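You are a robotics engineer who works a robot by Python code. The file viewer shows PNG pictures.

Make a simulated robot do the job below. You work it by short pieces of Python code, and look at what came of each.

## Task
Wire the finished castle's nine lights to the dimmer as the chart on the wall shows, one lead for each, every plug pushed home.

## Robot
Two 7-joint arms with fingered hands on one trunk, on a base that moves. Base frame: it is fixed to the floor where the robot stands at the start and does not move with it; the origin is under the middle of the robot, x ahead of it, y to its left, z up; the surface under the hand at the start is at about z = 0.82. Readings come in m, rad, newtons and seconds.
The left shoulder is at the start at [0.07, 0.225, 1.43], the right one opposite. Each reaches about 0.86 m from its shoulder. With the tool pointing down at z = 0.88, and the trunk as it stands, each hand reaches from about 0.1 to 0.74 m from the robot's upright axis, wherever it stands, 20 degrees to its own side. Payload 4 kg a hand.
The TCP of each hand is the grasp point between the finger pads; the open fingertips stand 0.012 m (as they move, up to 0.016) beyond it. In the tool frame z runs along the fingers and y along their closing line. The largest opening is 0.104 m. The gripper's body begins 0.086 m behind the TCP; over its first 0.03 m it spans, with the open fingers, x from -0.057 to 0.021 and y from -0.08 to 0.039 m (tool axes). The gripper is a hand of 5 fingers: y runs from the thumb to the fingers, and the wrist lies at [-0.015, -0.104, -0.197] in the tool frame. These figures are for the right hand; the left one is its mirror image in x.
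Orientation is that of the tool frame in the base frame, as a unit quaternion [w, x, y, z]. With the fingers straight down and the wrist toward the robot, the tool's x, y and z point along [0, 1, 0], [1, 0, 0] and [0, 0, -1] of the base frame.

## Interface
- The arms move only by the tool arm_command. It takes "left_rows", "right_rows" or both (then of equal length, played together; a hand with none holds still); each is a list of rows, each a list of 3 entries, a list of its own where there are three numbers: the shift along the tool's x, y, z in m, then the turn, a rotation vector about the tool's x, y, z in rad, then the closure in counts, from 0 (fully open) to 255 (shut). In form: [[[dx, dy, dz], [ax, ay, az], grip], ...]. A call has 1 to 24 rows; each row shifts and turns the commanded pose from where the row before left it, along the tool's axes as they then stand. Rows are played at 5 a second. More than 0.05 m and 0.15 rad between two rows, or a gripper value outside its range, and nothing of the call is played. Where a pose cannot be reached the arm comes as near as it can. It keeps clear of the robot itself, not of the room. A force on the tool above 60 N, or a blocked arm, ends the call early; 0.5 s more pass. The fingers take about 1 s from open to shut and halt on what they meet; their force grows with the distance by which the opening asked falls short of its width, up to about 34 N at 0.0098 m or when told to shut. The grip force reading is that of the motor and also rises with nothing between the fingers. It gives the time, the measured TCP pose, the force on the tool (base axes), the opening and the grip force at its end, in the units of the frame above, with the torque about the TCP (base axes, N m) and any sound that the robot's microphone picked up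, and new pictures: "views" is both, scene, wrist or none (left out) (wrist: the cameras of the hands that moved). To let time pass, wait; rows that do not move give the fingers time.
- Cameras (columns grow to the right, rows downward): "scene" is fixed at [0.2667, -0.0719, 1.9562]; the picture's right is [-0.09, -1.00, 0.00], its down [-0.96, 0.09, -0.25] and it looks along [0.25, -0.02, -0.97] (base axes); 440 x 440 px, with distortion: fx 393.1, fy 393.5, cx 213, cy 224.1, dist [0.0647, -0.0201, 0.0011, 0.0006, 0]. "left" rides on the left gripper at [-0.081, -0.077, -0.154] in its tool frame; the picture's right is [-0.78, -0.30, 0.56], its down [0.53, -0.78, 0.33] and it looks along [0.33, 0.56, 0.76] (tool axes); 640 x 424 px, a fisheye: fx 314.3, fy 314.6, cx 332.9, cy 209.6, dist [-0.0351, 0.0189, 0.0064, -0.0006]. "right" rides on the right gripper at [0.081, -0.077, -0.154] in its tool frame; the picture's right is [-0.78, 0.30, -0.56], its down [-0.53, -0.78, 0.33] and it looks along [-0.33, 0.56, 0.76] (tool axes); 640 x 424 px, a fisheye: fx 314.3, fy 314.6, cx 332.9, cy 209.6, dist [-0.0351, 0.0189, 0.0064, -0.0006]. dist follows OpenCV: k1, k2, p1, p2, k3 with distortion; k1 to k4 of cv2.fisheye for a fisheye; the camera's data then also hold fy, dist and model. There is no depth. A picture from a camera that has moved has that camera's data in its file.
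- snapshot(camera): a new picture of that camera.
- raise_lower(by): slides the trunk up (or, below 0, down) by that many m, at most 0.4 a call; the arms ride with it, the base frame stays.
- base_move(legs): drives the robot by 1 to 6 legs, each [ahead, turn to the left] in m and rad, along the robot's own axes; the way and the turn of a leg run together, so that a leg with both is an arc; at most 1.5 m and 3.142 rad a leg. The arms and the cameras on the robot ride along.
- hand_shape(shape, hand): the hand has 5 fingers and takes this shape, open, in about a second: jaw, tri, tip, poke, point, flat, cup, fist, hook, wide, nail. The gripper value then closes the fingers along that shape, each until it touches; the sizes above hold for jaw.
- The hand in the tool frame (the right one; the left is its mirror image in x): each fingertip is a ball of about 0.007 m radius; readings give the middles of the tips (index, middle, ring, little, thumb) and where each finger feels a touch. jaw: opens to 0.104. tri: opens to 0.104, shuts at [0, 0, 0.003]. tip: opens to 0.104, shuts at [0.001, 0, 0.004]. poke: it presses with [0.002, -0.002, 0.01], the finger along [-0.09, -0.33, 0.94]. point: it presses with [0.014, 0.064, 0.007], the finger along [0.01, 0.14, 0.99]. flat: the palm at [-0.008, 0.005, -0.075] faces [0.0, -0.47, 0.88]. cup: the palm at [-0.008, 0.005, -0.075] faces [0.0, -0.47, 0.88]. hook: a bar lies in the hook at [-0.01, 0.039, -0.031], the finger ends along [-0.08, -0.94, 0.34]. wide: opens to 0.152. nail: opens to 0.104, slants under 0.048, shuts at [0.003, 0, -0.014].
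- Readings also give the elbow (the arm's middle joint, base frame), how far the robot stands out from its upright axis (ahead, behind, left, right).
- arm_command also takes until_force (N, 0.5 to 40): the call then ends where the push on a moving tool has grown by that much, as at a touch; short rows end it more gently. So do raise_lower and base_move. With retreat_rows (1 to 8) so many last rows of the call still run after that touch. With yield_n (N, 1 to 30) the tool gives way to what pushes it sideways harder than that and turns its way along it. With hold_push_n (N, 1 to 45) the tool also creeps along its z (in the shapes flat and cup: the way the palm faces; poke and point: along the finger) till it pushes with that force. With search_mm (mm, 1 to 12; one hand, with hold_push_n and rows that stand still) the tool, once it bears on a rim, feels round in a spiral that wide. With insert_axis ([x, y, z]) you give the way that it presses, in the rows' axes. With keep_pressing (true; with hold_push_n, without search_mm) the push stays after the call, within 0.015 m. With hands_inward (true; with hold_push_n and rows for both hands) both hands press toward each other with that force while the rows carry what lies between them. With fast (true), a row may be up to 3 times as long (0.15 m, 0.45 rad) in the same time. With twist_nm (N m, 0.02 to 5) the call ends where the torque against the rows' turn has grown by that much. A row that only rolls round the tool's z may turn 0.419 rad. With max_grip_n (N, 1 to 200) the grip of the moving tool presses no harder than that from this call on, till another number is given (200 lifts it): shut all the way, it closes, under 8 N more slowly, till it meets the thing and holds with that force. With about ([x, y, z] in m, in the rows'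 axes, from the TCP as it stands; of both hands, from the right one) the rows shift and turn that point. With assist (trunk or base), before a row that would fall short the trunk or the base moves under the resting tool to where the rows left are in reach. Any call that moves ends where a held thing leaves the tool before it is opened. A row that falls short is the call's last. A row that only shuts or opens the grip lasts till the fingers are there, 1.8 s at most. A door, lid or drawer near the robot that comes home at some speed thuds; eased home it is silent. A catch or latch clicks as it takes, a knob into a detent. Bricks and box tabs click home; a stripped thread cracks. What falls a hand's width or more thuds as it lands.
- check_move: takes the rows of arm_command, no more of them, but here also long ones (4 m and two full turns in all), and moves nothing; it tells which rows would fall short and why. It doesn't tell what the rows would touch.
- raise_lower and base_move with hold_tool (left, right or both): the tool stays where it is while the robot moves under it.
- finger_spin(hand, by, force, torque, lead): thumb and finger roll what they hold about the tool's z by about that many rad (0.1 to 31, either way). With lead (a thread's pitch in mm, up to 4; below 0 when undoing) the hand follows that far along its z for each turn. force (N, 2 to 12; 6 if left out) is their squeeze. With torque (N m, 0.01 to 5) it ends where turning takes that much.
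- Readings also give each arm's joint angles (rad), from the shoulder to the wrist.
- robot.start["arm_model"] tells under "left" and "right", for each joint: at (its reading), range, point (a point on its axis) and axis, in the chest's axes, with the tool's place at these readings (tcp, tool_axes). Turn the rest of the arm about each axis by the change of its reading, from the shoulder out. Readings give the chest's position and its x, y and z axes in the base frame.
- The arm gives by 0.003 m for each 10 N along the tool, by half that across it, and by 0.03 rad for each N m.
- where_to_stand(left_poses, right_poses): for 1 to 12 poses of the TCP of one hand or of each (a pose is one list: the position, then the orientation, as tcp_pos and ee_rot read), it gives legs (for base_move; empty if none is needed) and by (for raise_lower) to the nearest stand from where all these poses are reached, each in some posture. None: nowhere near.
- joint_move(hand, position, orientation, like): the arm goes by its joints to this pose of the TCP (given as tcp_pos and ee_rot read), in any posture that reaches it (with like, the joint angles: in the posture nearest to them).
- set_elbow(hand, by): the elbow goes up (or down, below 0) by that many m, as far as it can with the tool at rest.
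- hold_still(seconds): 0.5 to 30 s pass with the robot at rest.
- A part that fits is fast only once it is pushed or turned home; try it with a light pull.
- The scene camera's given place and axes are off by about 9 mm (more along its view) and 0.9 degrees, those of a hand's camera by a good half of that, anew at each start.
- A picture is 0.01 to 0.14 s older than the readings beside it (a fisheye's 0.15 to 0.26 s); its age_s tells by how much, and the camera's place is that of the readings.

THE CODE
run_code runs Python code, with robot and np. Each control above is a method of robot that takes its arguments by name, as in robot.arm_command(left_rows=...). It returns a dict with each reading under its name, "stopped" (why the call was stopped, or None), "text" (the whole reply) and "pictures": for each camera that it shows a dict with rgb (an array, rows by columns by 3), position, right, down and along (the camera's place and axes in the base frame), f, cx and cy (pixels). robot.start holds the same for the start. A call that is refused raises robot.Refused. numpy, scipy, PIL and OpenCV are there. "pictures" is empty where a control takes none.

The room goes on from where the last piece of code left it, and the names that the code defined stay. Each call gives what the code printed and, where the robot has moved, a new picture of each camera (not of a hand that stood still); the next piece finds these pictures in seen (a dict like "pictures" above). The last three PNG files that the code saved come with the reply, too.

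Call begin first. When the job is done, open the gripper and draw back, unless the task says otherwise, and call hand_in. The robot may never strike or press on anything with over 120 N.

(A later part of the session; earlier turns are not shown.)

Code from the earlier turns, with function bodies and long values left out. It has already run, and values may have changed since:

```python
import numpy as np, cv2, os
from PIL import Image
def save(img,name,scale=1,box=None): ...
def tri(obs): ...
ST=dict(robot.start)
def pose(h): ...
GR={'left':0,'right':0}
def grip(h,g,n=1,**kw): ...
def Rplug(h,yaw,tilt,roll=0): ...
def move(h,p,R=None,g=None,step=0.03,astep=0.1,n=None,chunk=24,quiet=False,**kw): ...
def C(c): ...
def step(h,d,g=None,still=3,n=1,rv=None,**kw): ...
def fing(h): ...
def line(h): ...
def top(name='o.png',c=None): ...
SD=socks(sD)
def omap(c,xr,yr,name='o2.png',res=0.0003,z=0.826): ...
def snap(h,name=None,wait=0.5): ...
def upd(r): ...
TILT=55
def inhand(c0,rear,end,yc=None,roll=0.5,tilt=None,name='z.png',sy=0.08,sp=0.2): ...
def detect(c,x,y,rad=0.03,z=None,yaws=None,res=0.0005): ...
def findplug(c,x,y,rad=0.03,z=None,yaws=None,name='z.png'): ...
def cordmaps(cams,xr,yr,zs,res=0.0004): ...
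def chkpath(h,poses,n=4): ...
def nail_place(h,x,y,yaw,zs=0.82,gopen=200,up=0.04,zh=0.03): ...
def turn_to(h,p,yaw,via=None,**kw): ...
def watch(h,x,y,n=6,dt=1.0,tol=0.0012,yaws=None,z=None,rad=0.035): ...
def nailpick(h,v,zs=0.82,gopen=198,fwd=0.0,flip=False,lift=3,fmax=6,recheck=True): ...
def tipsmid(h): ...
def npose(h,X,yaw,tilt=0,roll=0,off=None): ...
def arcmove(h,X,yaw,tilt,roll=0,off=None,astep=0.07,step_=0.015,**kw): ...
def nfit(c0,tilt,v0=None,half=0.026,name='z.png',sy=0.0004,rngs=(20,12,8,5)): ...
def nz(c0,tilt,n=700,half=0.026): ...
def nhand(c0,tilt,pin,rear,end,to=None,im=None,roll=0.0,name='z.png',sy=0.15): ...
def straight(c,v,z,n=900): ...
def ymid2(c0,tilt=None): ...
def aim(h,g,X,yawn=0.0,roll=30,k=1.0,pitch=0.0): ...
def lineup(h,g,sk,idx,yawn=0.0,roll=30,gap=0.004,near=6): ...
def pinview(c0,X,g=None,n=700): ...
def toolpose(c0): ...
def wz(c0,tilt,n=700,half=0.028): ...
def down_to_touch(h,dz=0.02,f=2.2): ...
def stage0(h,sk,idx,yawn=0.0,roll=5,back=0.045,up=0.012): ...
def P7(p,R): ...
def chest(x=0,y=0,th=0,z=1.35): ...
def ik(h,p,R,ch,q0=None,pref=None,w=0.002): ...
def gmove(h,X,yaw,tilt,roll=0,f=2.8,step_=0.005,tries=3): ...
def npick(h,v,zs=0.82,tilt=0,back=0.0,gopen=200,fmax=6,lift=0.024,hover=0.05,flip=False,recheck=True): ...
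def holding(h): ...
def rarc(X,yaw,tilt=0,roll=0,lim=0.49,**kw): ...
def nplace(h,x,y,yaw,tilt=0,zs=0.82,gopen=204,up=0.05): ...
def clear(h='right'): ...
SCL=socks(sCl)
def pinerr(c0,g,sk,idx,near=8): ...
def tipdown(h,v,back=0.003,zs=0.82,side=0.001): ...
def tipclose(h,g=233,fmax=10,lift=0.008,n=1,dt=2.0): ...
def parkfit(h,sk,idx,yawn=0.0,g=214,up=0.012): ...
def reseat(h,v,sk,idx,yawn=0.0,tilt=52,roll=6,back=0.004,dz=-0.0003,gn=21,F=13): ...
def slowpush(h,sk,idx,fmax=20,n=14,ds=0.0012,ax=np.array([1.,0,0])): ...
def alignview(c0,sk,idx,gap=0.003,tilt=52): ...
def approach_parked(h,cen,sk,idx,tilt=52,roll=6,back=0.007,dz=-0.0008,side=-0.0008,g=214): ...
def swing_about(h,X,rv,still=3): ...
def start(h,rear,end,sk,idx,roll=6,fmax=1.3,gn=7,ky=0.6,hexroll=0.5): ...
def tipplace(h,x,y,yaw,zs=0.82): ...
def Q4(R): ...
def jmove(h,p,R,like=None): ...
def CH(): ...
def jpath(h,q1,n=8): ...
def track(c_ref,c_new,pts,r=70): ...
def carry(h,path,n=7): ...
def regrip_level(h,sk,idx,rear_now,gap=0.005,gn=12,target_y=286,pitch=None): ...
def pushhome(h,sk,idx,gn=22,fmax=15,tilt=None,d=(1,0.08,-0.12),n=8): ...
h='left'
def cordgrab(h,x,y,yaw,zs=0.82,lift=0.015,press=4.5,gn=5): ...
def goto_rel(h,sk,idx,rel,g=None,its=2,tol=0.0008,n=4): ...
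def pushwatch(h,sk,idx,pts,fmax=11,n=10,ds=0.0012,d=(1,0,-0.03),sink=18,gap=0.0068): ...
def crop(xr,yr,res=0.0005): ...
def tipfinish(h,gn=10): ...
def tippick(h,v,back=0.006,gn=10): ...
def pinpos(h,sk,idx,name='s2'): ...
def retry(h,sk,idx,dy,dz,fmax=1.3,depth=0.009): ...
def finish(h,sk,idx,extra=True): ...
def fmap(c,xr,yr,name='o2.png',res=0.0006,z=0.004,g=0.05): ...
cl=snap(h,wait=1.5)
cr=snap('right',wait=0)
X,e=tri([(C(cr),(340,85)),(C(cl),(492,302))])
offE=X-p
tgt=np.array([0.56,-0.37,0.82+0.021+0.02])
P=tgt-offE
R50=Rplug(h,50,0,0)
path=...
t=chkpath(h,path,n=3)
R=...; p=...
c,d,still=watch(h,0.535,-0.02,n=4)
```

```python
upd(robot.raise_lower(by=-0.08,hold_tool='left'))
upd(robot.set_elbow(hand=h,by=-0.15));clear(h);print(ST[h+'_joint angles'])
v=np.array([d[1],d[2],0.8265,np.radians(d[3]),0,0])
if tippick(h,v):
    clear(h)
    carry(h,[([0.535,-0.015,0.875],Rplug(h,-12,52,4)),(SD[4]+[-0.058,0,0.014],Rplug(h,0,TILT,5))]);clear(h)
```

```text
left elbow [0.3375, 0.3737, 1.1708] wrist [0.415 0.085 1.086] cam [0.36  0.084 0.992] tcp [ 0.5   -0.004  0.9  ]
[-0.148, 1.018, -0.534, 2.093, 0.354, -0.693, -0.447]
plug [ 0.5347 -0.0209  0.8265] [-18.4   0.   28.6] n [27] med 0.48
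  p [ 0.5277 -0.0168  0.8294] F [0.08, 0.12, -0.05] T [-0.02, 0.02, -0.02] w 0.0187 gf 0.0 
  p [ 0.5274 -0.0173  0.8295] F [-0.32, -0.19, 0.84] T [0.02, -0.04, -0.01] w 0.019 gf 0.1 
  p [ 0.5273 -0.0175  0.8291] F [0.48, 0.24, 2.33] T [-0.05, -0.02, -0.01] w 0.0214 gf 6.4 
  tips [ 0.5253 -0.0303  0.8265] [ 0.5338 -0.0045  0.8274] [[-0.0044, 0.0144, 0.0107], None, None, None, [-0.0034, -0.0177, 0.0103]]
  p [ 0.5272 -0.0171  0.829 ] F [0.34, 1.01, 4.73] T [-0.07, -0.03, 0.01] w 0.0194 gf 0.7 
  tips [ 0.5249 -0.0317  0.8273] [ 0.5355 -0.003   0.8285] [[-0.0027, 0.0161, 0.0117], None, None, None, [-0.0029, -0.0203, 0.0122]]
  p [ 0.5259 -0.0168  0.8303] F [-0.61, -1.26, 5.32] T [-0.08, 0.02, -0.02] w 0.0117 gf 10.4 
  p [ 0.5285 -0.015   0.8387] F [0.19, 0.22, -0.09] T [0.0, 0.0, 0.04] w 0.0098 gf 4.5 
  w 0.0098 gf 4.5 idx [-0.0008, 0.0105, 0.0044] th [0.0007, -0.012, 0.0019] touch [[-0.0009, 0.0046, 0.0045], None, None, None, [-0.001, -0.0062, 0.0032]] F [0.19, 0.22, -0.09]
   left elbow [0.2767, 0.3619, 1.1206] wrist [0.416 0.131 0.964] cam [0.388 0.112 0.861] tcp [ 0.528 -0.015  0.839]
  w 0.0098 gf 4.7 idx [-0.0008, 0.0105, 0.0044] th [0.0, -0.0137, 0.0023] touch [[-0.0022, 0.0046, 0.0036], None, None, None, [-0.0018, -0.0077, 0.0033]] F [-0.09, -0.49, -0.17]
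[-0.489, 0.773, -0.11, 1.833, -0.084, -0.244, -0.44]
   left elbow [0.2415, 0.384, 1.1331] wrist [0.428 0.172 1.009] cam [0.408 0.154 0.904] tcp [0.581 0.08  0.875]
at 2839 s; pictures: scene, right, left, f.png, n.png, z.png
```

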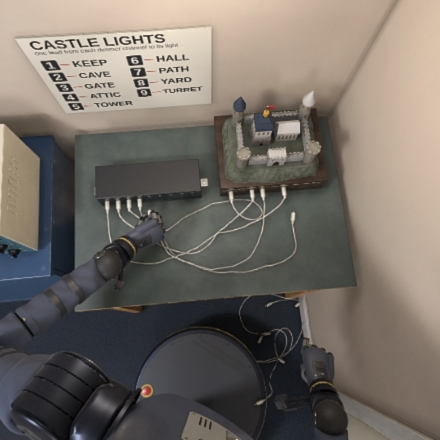

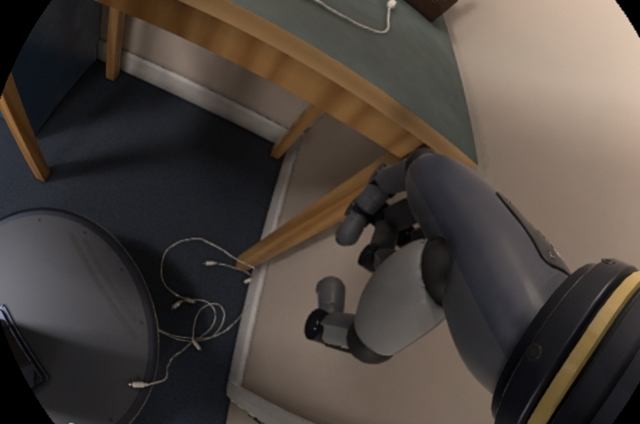

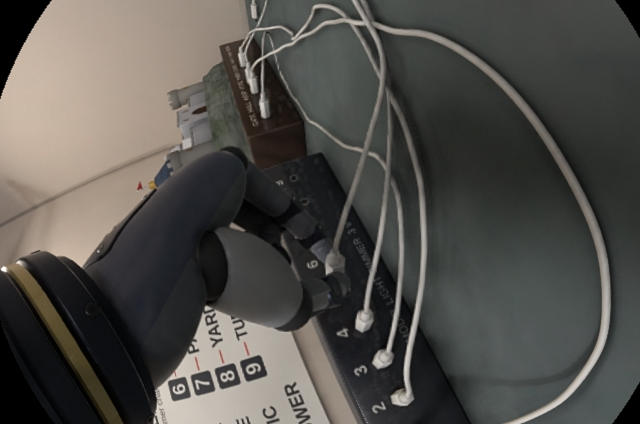

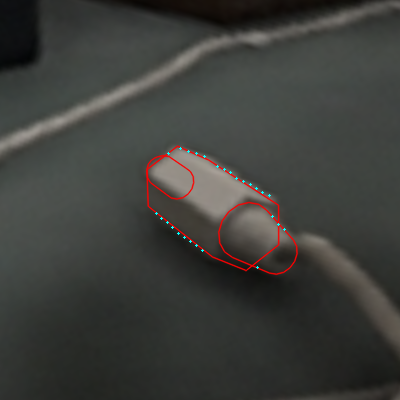

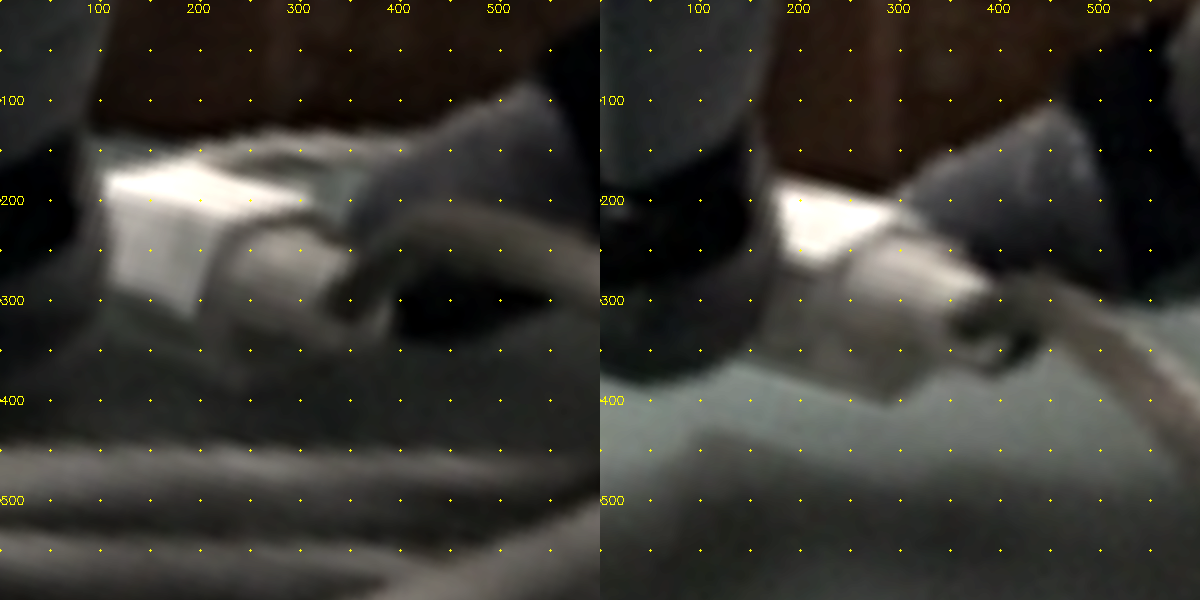

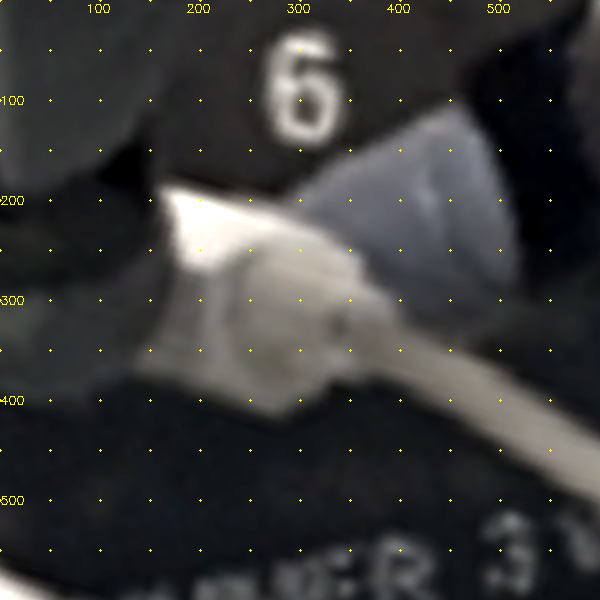

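```python
res=start(h,(288,308),(363,328),SD,4,roll=5,gn=10);print(res)
```

```text
track [(8, 4, 0.9), (27, 10, 0.78)]
centre [ 6.3  0.8 -3.6] yaw,pitch [-1.2 -0.5] pin [27.6  0.4 -3.8] axis above tips -0.6, centre ahead of tips 3.7
  track [(-6, -9, 0.95), (-9, -7, 0.92)]
  err mm [3.2 0.2 0.7]
  p [0.6118 0.0777 0.8645] F [-0.21, 0.02, 0.1] T [0.03, 0.01, 0.03] w 0.0099 gf 4.3 
  p [0.6143 0.0774 0.8666] F [-0.17, 0.41, 0.06] T [0.0, 0.0, 0.0] w 0.0092 gf 4.7 
  p [0.6136 0.0778 0.8656] F [-1.13, -0.06, 0.06] T [0.03, 0.01, -0.01] w 0.0093 gf 4.7 
  p [0.6168 0.0769 0.8664] F [-1.93, -0.24, 0.0] T [0.01, 0.02, -0.04] w 0.0097 gf 4.4 
force pin past first touch (mm) [ 4.6 -1.2  0.6]
  ideal rear,end [[256.0, 326.0], [330.0, 347.0]] TCP-socket [-23.   -3.2   4.2]
force
at 2853 s; pictures: scene, left, f.png, z.png
```

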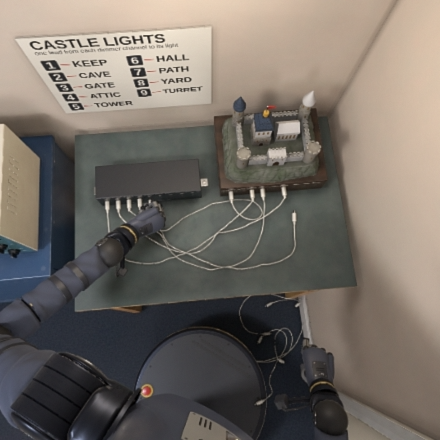

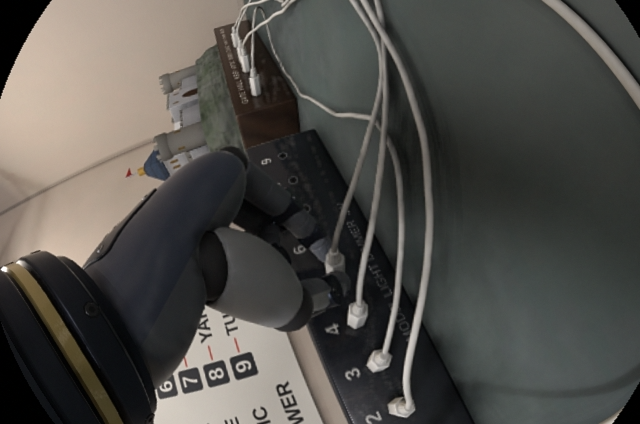

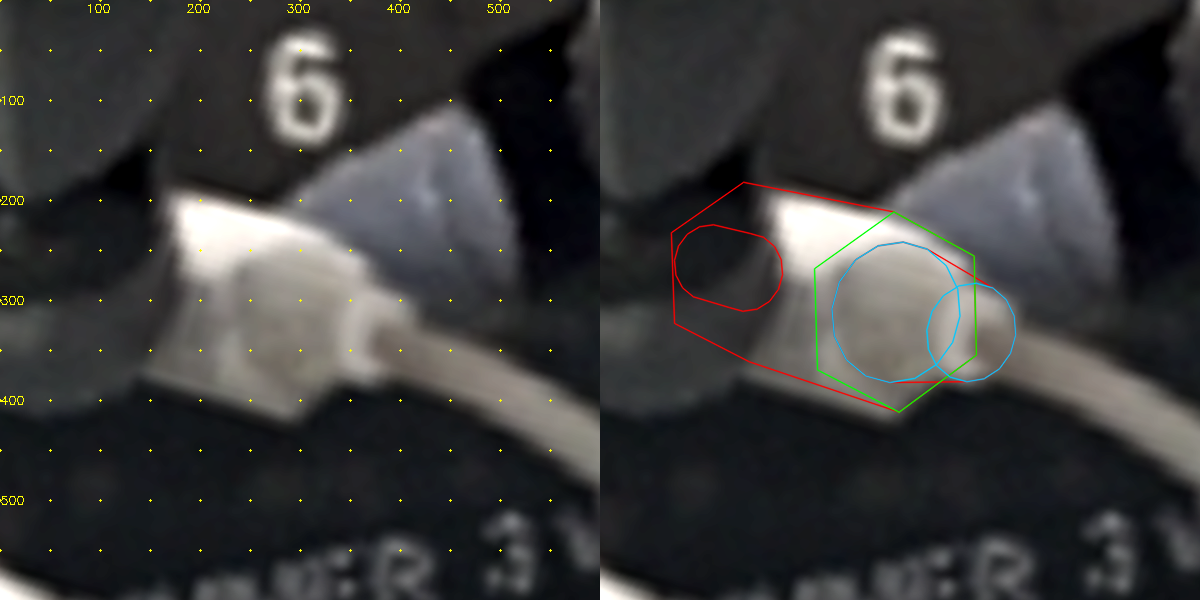

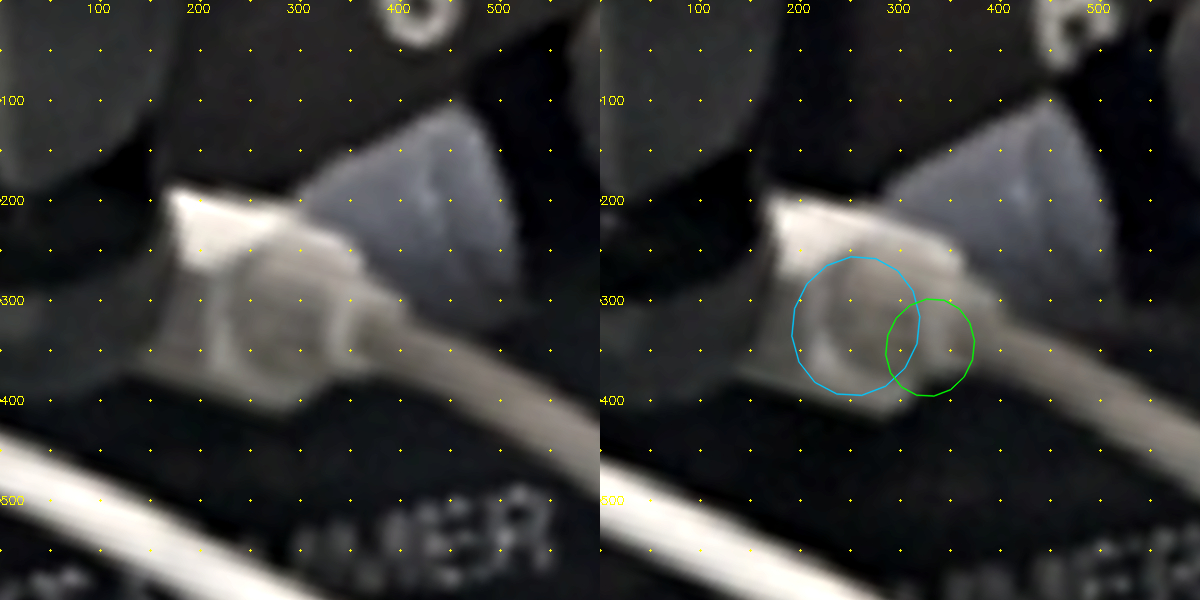

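```python
step(h,[0,0.0007,-0.001],still=2);line(h)
ok=pushwatch(h,SD,4,[(288,310),(362,330)],fmax=11,n=14,d=(1,0.03,-0.05),sink=22,gap=0.0055)
if ok: finish(h,SD,4)
```

```text
p [0.6164 0.0767 0.8647] F [-1.25, -0.23, 0.46] T [-0.03, -0.02, -0.01] w 0.0093 gf 5.1 
  ideal rear,end [[285.0, 309.0], [361.0, 330.0]] TCP-socket [-23.8  -2.    3.1]
  p [0.617  0.0777 0.8653] F [-2.46, -0.36, -0.07] T [0.01, 0.03, -0.04] w 0.0104 gf 8.1 
  track [(-12, 8, 0.95), (-16, 8, 0.91)]
  p [0.6173 0.0776 0.8649] F [-3.66, -0.52, 0.03] T [-0.02, 0.03, 0.0] w 0.0081 gf 9.7 
  track [(-11, 14, 0.95), (-12, 17, 0.96)]
  p [0.6172 0.079  0.8653] F [-4.5, -0.85, 0.3] T [0.02, 0.02, 0.0] w 0.0085 gf 9.8 
  track [(-12, 13, 0.94), (-16, 17, 0.91)]
  p [0.6186 0.0774 0.8652] F [-4.7, -0.03, 0.95] T [-0.02, 0.03, 0.02] w 0.0085 gf 10.5 
  track [(-9, 21, 0.94), (-9, 28, 0.97)]
  shifted 22.8
  ideal rear,end [[287.0, 310.0], [364.0, 331.0]] TCP-socket [-20.4  -2.9   2.8]
snap False
at 2863 s; pictures: scene, z.png
```

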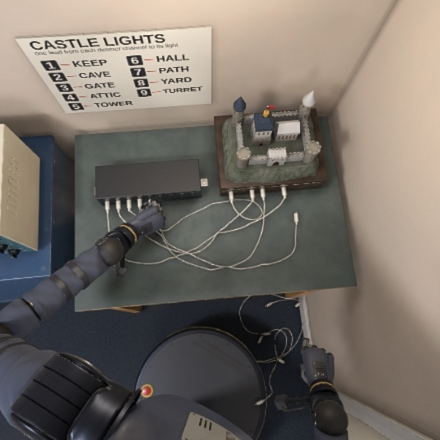

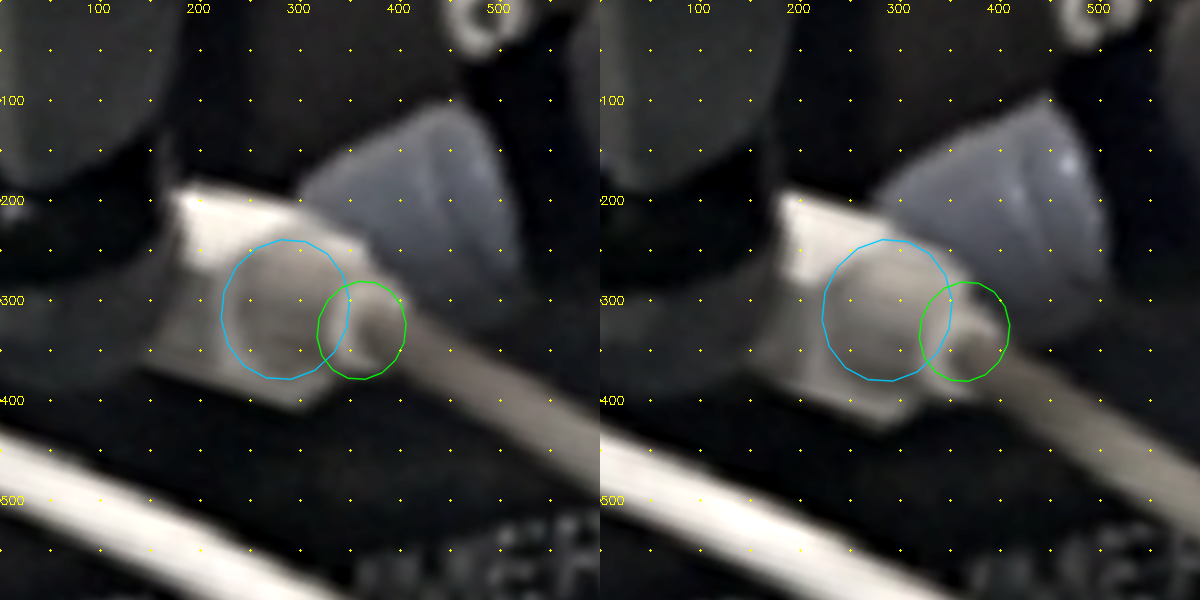

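```python
def regrip(h,sk,idx,gap,y=-0.0008,z=-0.0008,g=212):
    f=-ST[h+'_mean force'][0] if h+'_mean force' in ST else 0
    step(h,[-max(0,f-0.8)*0.0006,0,0],still=2);line(h)
    step(h,[0,0,0],g=g,still=3)
    c=goto_rel(h,sk,idx,[-(gap+0.0216),y,z]);im=alignview(c,sk,idx,gap,TILT);save(im,'z.png');return im
im=regrip(h,SD,4,0.0045)
```

```text
p [0.6183 0.0776 0.8656] F [-2.57, -0.81, -0.11] T [-0.01, 0.02, 0.01] w 0.0082 gf 10.3 
  p [0.6122 0.0796 0.8602] F [0.04, 0.09, 0.01] T [-0.01, -0.01, 0.02] w 0.0188 gf 0.1 
  p [0.6151 0.0792 0.8606] F [0.19, 0.21, -0.27] T [0.01, 0.02, 0.0] w 0.0188 gf 0.2 
  ideal rear,end [[277.0, 230.0], [352.0, 246.0]] TCP-socket [-25.3  -1.   -1.3]
at 2873 s; pictures: scene, left, z.png
```

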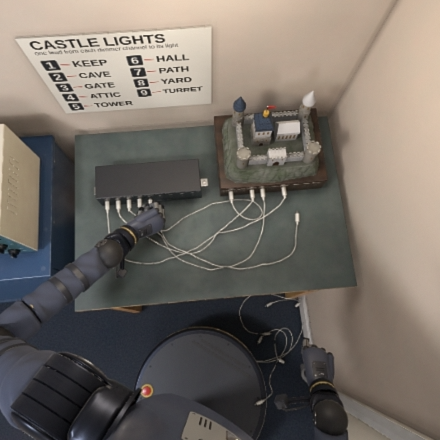

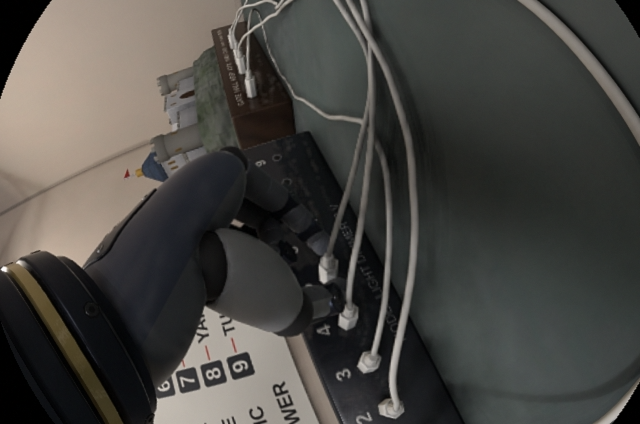

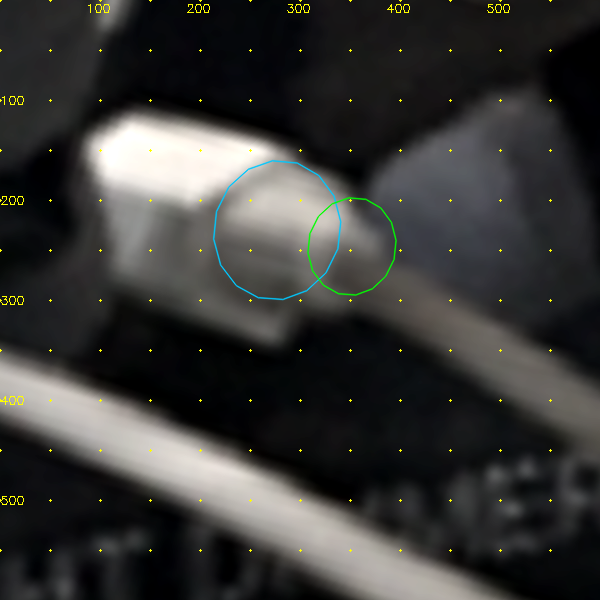

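```python
step(h,[0.001,0,0.0007],still=2)
grip(h,255,5,max_grip_n=14);line(h);fing(h)
step(h,[0,0,0.001],still=2);line(h)
if holding(h):
    ok=pushwatch(h,SD,4,[(285,258),(358,275)],fmax=12,n=14,d=(1,0.03,-0.05),sink=25,gap=0.0045)
    if ok: im=np.array(Image.open('z.png'));save(im,'n.png');finish(h,SD,4)
```

```text
p [0.6155 0.0786 0.861 ] F [-0.69, 0.83, 0.03] T [0.0, -0.02, -0.01] w 0.0 gf 1.1 
  w 0.0 gf 1.1 idx [-0.0015, 0.0062, 0.0052] th [0.0001, -0.01, 0.0021] touch [[0.0049, 0.0064, -0.0002], None, None, None, None] F [-0.69, 0.83, 0.03]
  p [0.6161 0.0796 0.8616] F None T [-0.03, 0.03, -0.01] w 0.0 gf 13.8 stopped in row 1 (left hand): the held thing left the tool; the commanded pose is now the measured one
at 2880 s; pictures: scene, left
```

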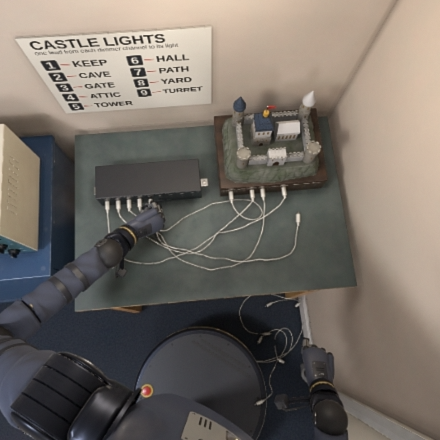

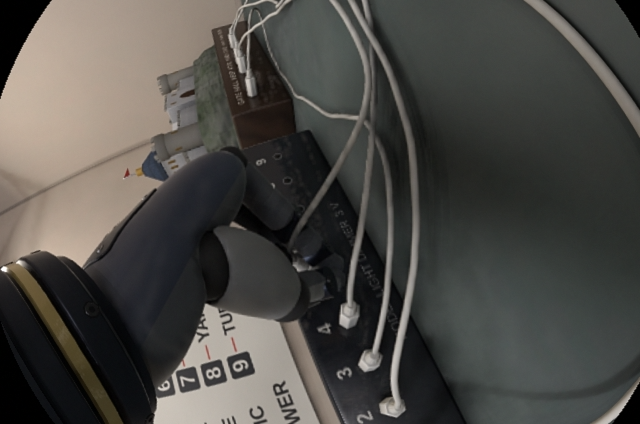

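```python
c=snap(h,'s5');fing(h)
im=c['rgb'][190:340,230:400];im=np.clip(255*(im/255.)**0.55,0,255).astype(np.uint8);save(im,'n.png',5)
```

```text
w 0.0 gf 14.0 idx [-0.0029, -0.0003, 0.0032] th [0.0042, -0.0068, 0.0033] touch None F [-0.33, -0.15, -0.4]
at 2883 s; pictures: scene, n.png
```

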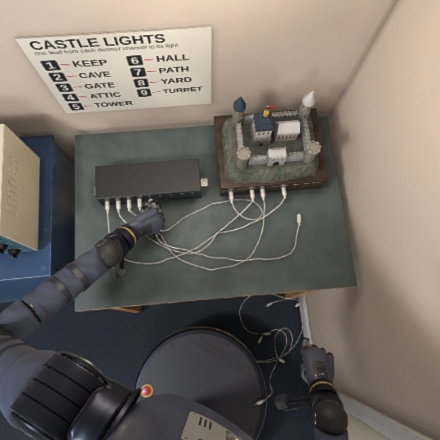

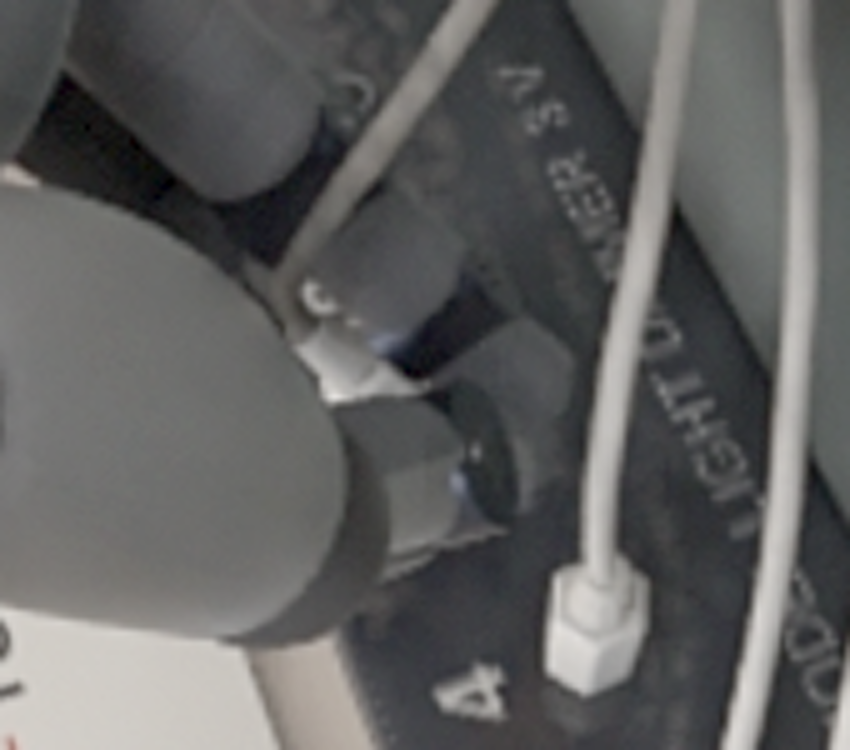

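```python
p,R=pose(h)
move(h,p+[-0.045,-0.01,0.002],R,step=0.005,quiet=True);c1=snap(h,wait=0)
move(h,[0.545,-0.015,0.85],Rplug(h,-5,TILT,0),step=0.006,quiet=True);c2=snap(h,wait=0)
save(np.hstack([k['rgb'][150:380,200:460] for k in (c1,c2)]),'n.png',2.5)
```

```text
at 2893 s; pictures: scene, left, n.png
```

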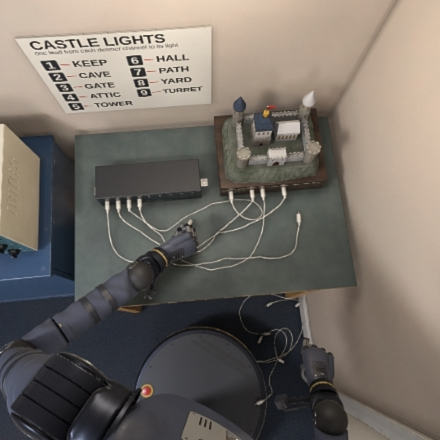

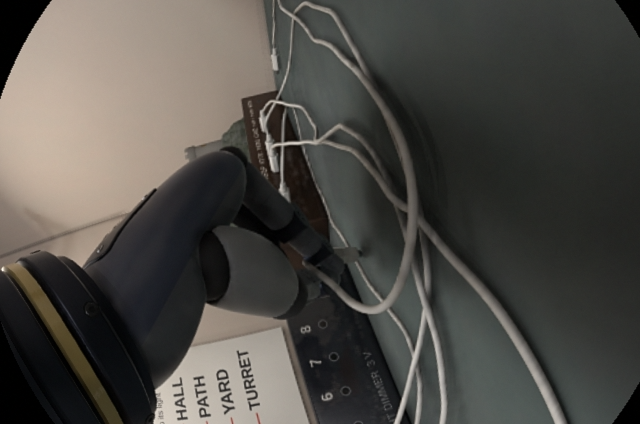

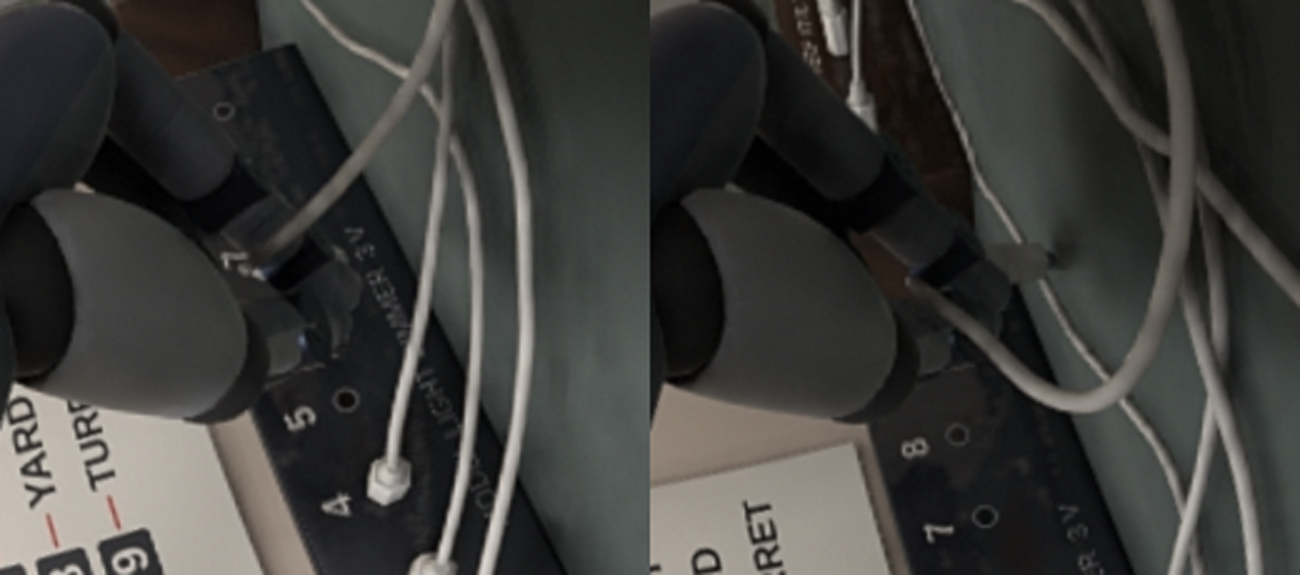

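```python
move(h,[0.55,-0.02,0.846],step=0.004,quiet=True)
move(h,[0.515,-0.015,0.834],step=0.004,until_force=3,quiet=True);c1=snap(h,wait=0.5)
grip(h,235,2);grip(h,206,3);upd(robot.hold_still(seconds=0.6));c2=snap(h,wait=0)
move(h,pose(h)[0]+[0,0,0.035],step=0.008,quiet=True)
move(h,[0.50,-0.005,0.90],Rplug(h,-10,35,10),g=206,step=0.02,astep=0.12,quiet=True)
c,d,still=watch(h,0.545,-0.02,n=4)
omap(c,(0.45,0.6),(-0.1,0.06),res=0.0003)
```

```text
t 2908 match 0.46 0.5720 -0.0430 -48
  t 2910 match 0.49 0.6025 -0.0575 -60
  t 2912 match 0.50 0.6135 -0.0915 -66
  t 2913 match 0.51 0.6125 -0.0905 -72
at 2914 s; pictures: scene, left, o2.png
```

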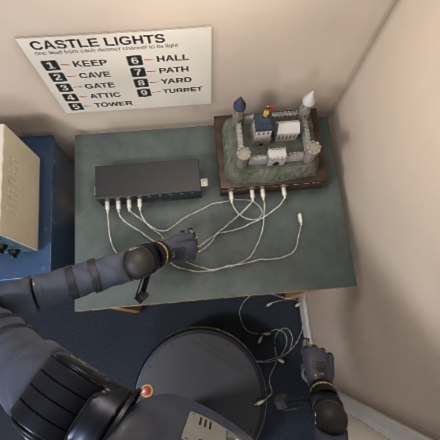

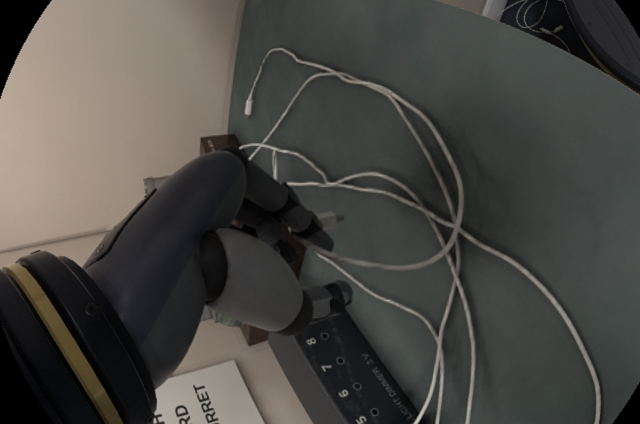

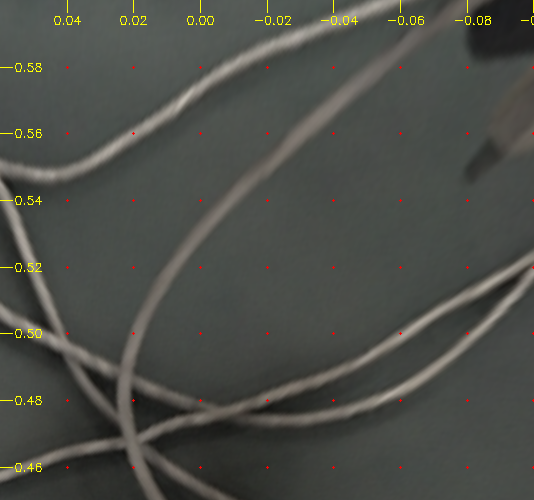

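```python
move(h,[0.525,0.005,0.862],Rplug(h,-10,35,10),step=0.008,quiet=True)
move(h,[0.51,0.01,0.845],Rplug(h,-10,25,10),step=0.005,until_force=3,quiet=True)
move(h,[0.505,0.005,0.848],Rplug(h,-10,10,10),g=150,step=0.005,astep=0.06,quiet=True)
upd(robot.hold_still(seconds=1));c1=snap(h,wait=0)
move(h,[0.49,-0.015,0.885],Rplug(h,-10,10,10),step=0.007,quiet=True);c2=snap(h,wait=0.5)
save(np.hstack([k['rgb'][130:380,200:480] for k in (c1,c2)]),'n.png',2.4)
```

```text
at 2926 s; pictures: scene, left, n.png
```

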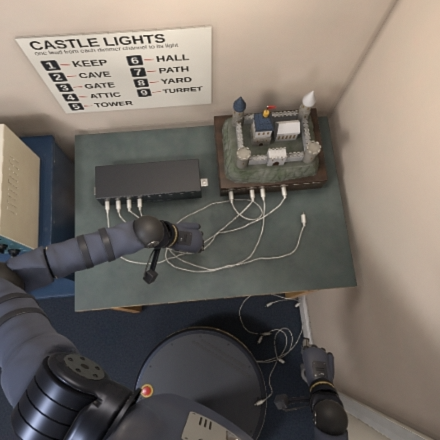

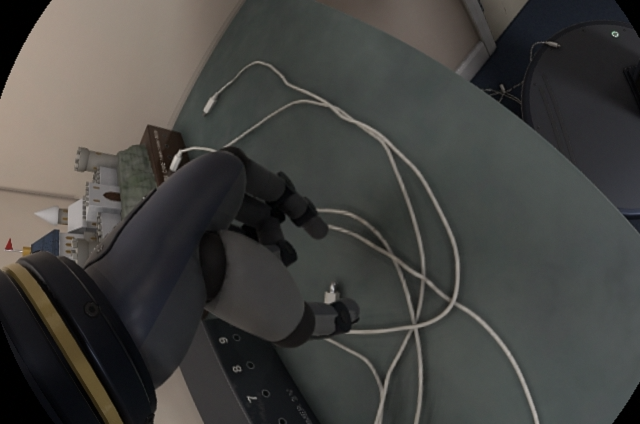

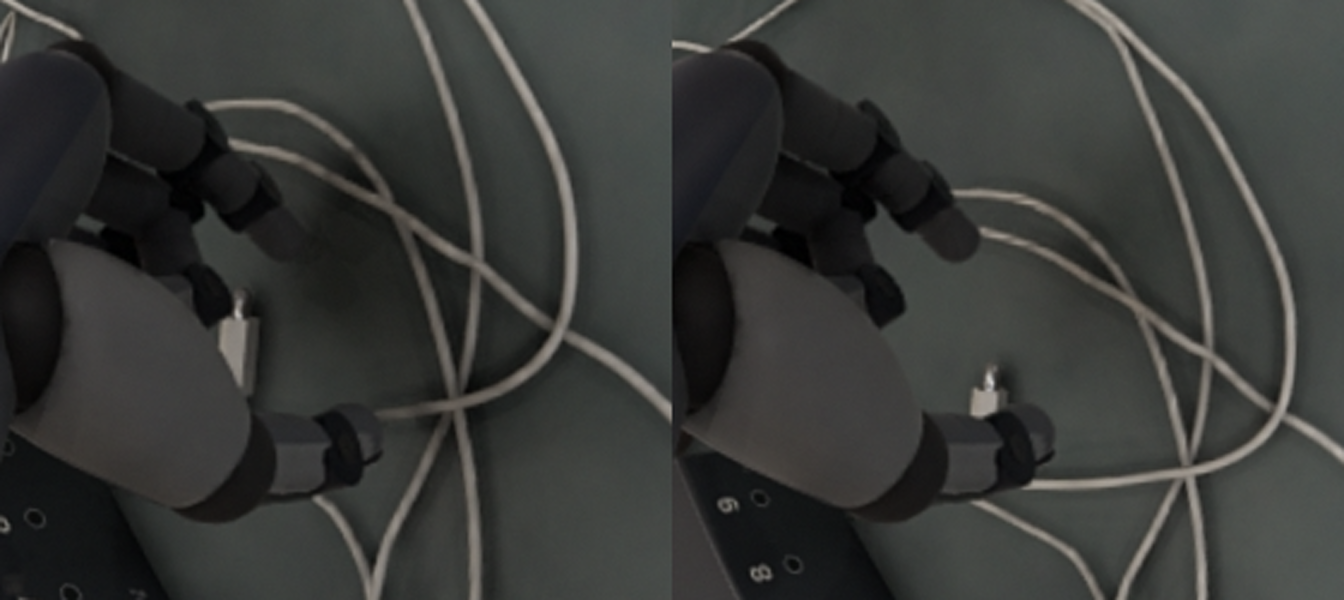

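```python
move(h,[0.50,-0.15,0.92],Rplug(h,-10,25,10),g=206,step=0.035,astep=0.12,quiet=True)
upd(robot.raise_lower(by=-0.06,hold_tool='left'))
move(h,[0.515,-0.345,0.90],Rplug(h,-15,38,10),g=206,step=0.035,astep=0.12,quiet=True);clear(h)
c,d,still=watch(h,0.553,-0.365,n=4)
v=np.array([d[1],d[2],0.8265,np.radians(d[3]),0,0])
if still and d[0]>0.75 and tippick(h,v):
    clear(h)
    carry(h,[(pose(h)[0]+[0,0,0.03],Rplug(h,d[3],53,3)),(SCL[7]+[-0.058,0,0.014],Rplug(h,0,TILT,3))]);clear(h)
```

```text
left elbow [0.3923, 0.0592, 1.0486] wrist [ 0.428 -0.244  1.079] cam [ 0.378 -0.241  0.983] tcp [ 0.515 -0.343  0.899]
  t 2935 match 0.87 0.5570 -0.3670 -12
  t 2937 match 0.91 0.5575 -0.3670 -12
plug [ 0.5547 -0.3689  0.8265] [-12.1   0.   28.6] n [33] med 0.8
  p [ 0.548  -0.3667  0.8315] F [-0.09, -0.22, -0.17] T [0.0, -0.05, 0.0] w 0.0184 gf 0.1 
  p [ 0.5472 -0.3667  0.8294] F [0.01, 0.19, 0.81] T [0.0, -0.03, 0.02] w 0.0184 gf 0.1 
  p [ 0.5471 -0.3667  0.8293] F [-0.36, -0.03, -0.02] T [0.07, -0.01, 0.01] w 0.0212 gf 0.1 
  p [ 0.5486 -0.3659  0.83  ] F [0.04, -0.07, 2.43] T [-0.07, 0.02, 0.03] w 0.018 gf 0.0 
  tips [ 0.5481 -0.3828  0.8278] [ 0.555  -0.3488  0.8279] [[-0.0031, 0.019, 0.0128], None, None, None, None]
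  p [ 0.5486 -0.3658  0.8295] F [-0.58, 1.33, 4.65] T [-0.05, -0.01, 0.0] w 0.0206 gf 1.2 
  tips [ 0.5478 -0.3799  0.8268] [ 0.5538 -0.3506  0.8281] [[-0.0027, 0.0153, 0.0107], None, None, None, [-0.0029, -0.0197, 0.0119]]
  p [ 0.5472 -0.3679  0.8277] F [-0.66, -0.57, 4.24] T [-0.04, -0.04, 0.0] w 0.0155 gf 10.2 
  p [ 0.5488 -0.3661  0.8373] F [-0.03, -0.28, 0.05] T [0.0, 0.0, -0.02] w 0.0141 gf 4.9 
  w 0.0141 gf 4.9 idx [-0.0012, 0.012, 0.003] th [-0.0004, -0.0115, 0.0023] touch [[0.0001, 0.0072, 0.004], None, None, None, [-0.0022, -0.0046, 0.0022]] F [-0.03, -0.28, 0.05]
   left elbow [0.3422, 0.0627, 1.0163] wrist [ 0.421 -0.233  0.963] cam [ 0.396 -0.255  0.859] tcp [ 0.549 -0.366  0.837]
  w 0.0141 gf 4.1 idx [-0.0012, 0.012, 0.003] th [-0.0004, -0.0115, 0.0023] touch [[0.0004, 0.0066, 0.0045], None, None, None, [-0.0027, -0.005, 0.0022]] F [-0.16, 0.16, 0.01]
[0.611, 0.026, -0.834, 1.124, -0.354, -0.756, -0.243]
   left elbow [0.3474, 0.0211, 1.0313] wrist [ 0.429 -0.276  1.007] cam [ 0.41  -0.297  0.902] tcp [ 0.582 -0.373  0.877]
at 2958 s; pictures: scene, right, left, f.png, n.png, z.png
```

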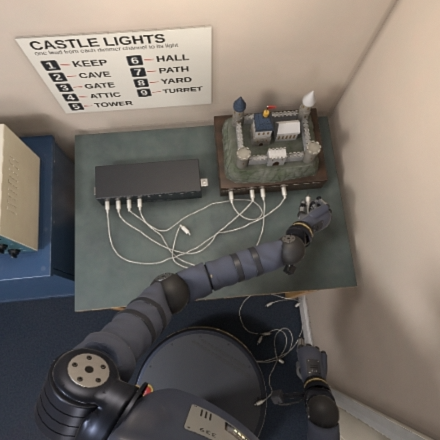

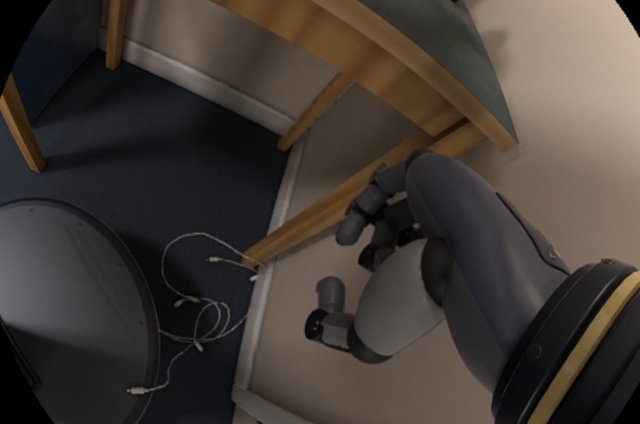

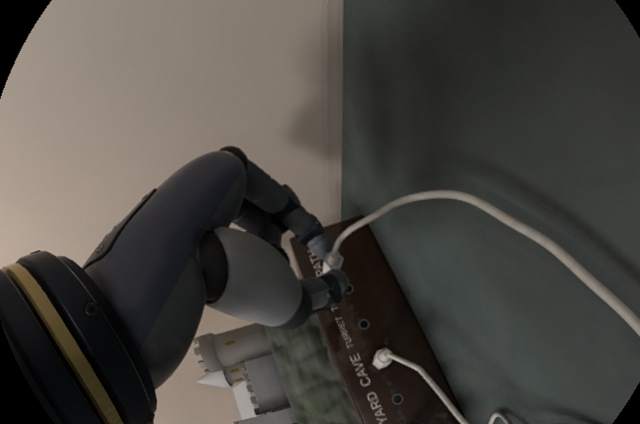

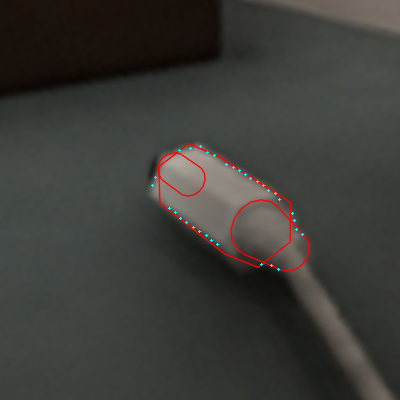

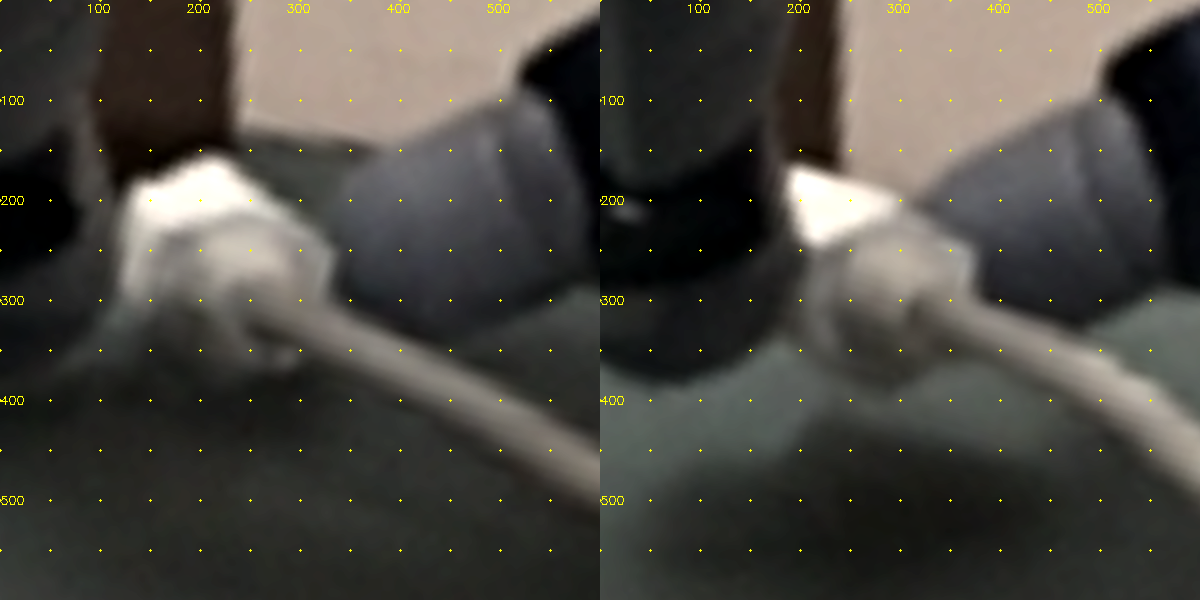

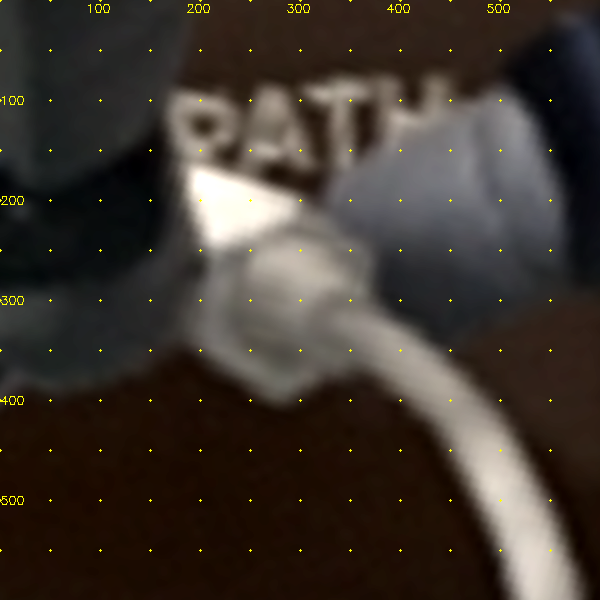

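```python
grip(h,255,3);c=snap(h,'held',wait=0.5);fing(h)
g=inhand(c,(288,297),(342,321),name='z.png',sy=0.2)
```

```text
w 0.0141 gf 4.0 idx [-0.0012, 0.012, 0.003] th [-0.0004, -0.0115, 0.0023] touch [[-0.0002, 0.0069, 0.0038], None, None, None, [-0.0015, -0.0053, 0.0021]] F [-0.2, 0.12, 0.03]
centre [ 9.1 -1.5 -2.8] yaw,pitch [-8.   0.8] pin [30.2 -4.5 -2.5] axis above tips -0.7, centre ahead of tips 7.5
at 2963 s; pictures: scene, z.png
```

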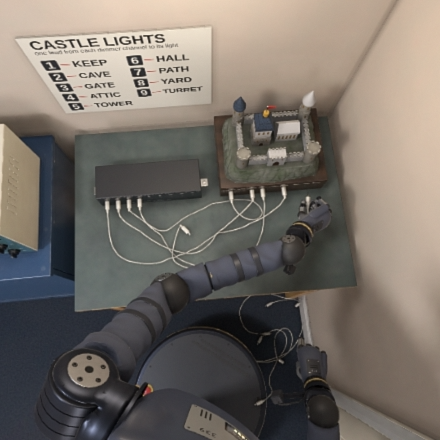

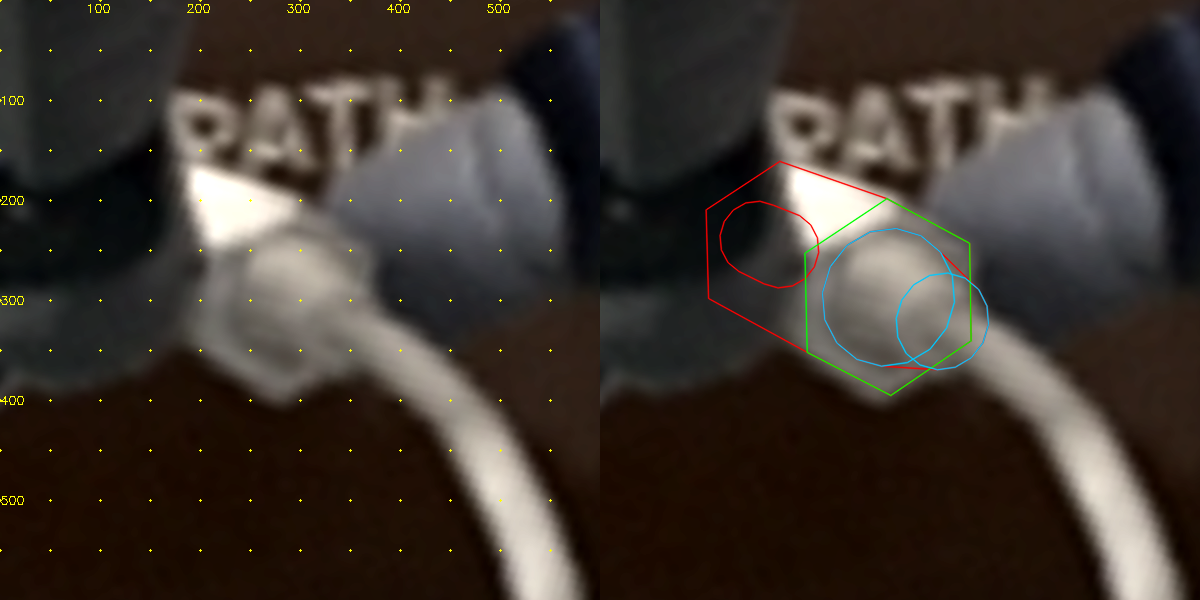

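```python
res=start(h,(290,300),(340,324),SCL,7,roll=3,gn=10,ky=0.8);print(res)
```

```text
track [(0, 0, 1.0), (0, 0, 1.0)]
centre [ 8.5 -1.5 -2.9] yaw,pitch [-8.9  0.6] pin [29.5 -4.8 -2.7] axis above tips -0.8, centre ahead of tips 6.9
  track [(2, 4, 0.95), (4, 9, 0.97)]
  err mm [ 2.3 -0.2  0.1]
  p [ 0.6099 -0.3722  0.8651] F [0.25, 0.13, -0.33] T [-0.01, 0.0, 0.01] w 0.0103 gf 4.2 
  p [ 0.6117 -0.374   0.8645] F [-0.15, 0.01, 0.13] T [0.0, 0.03, -0.03] w 0.0103 gf 4.7 
  p [ 0.6121 -0.3733  0.864 ] F [-0.25, 0.21, -0.33] T [-0.01, 0.03, -0.01] w 0.0103 gf 4.8 
  p [ 0.6134 -0.3717  0.8641] F [-1.71, -0.05, -0.18] T [0.01, -0.02, 0.03] w 0.0102 gf 4.9 
force pin past first touch (mm) [4.4 0.  0. ]
  ideal rear,end [[282.0, 296.0], [338.0, 319.0]] TCP-socket [-25.4  -0.    3. ]
force
at 2976 s; pictures: scene, left, f.png, z.png
```

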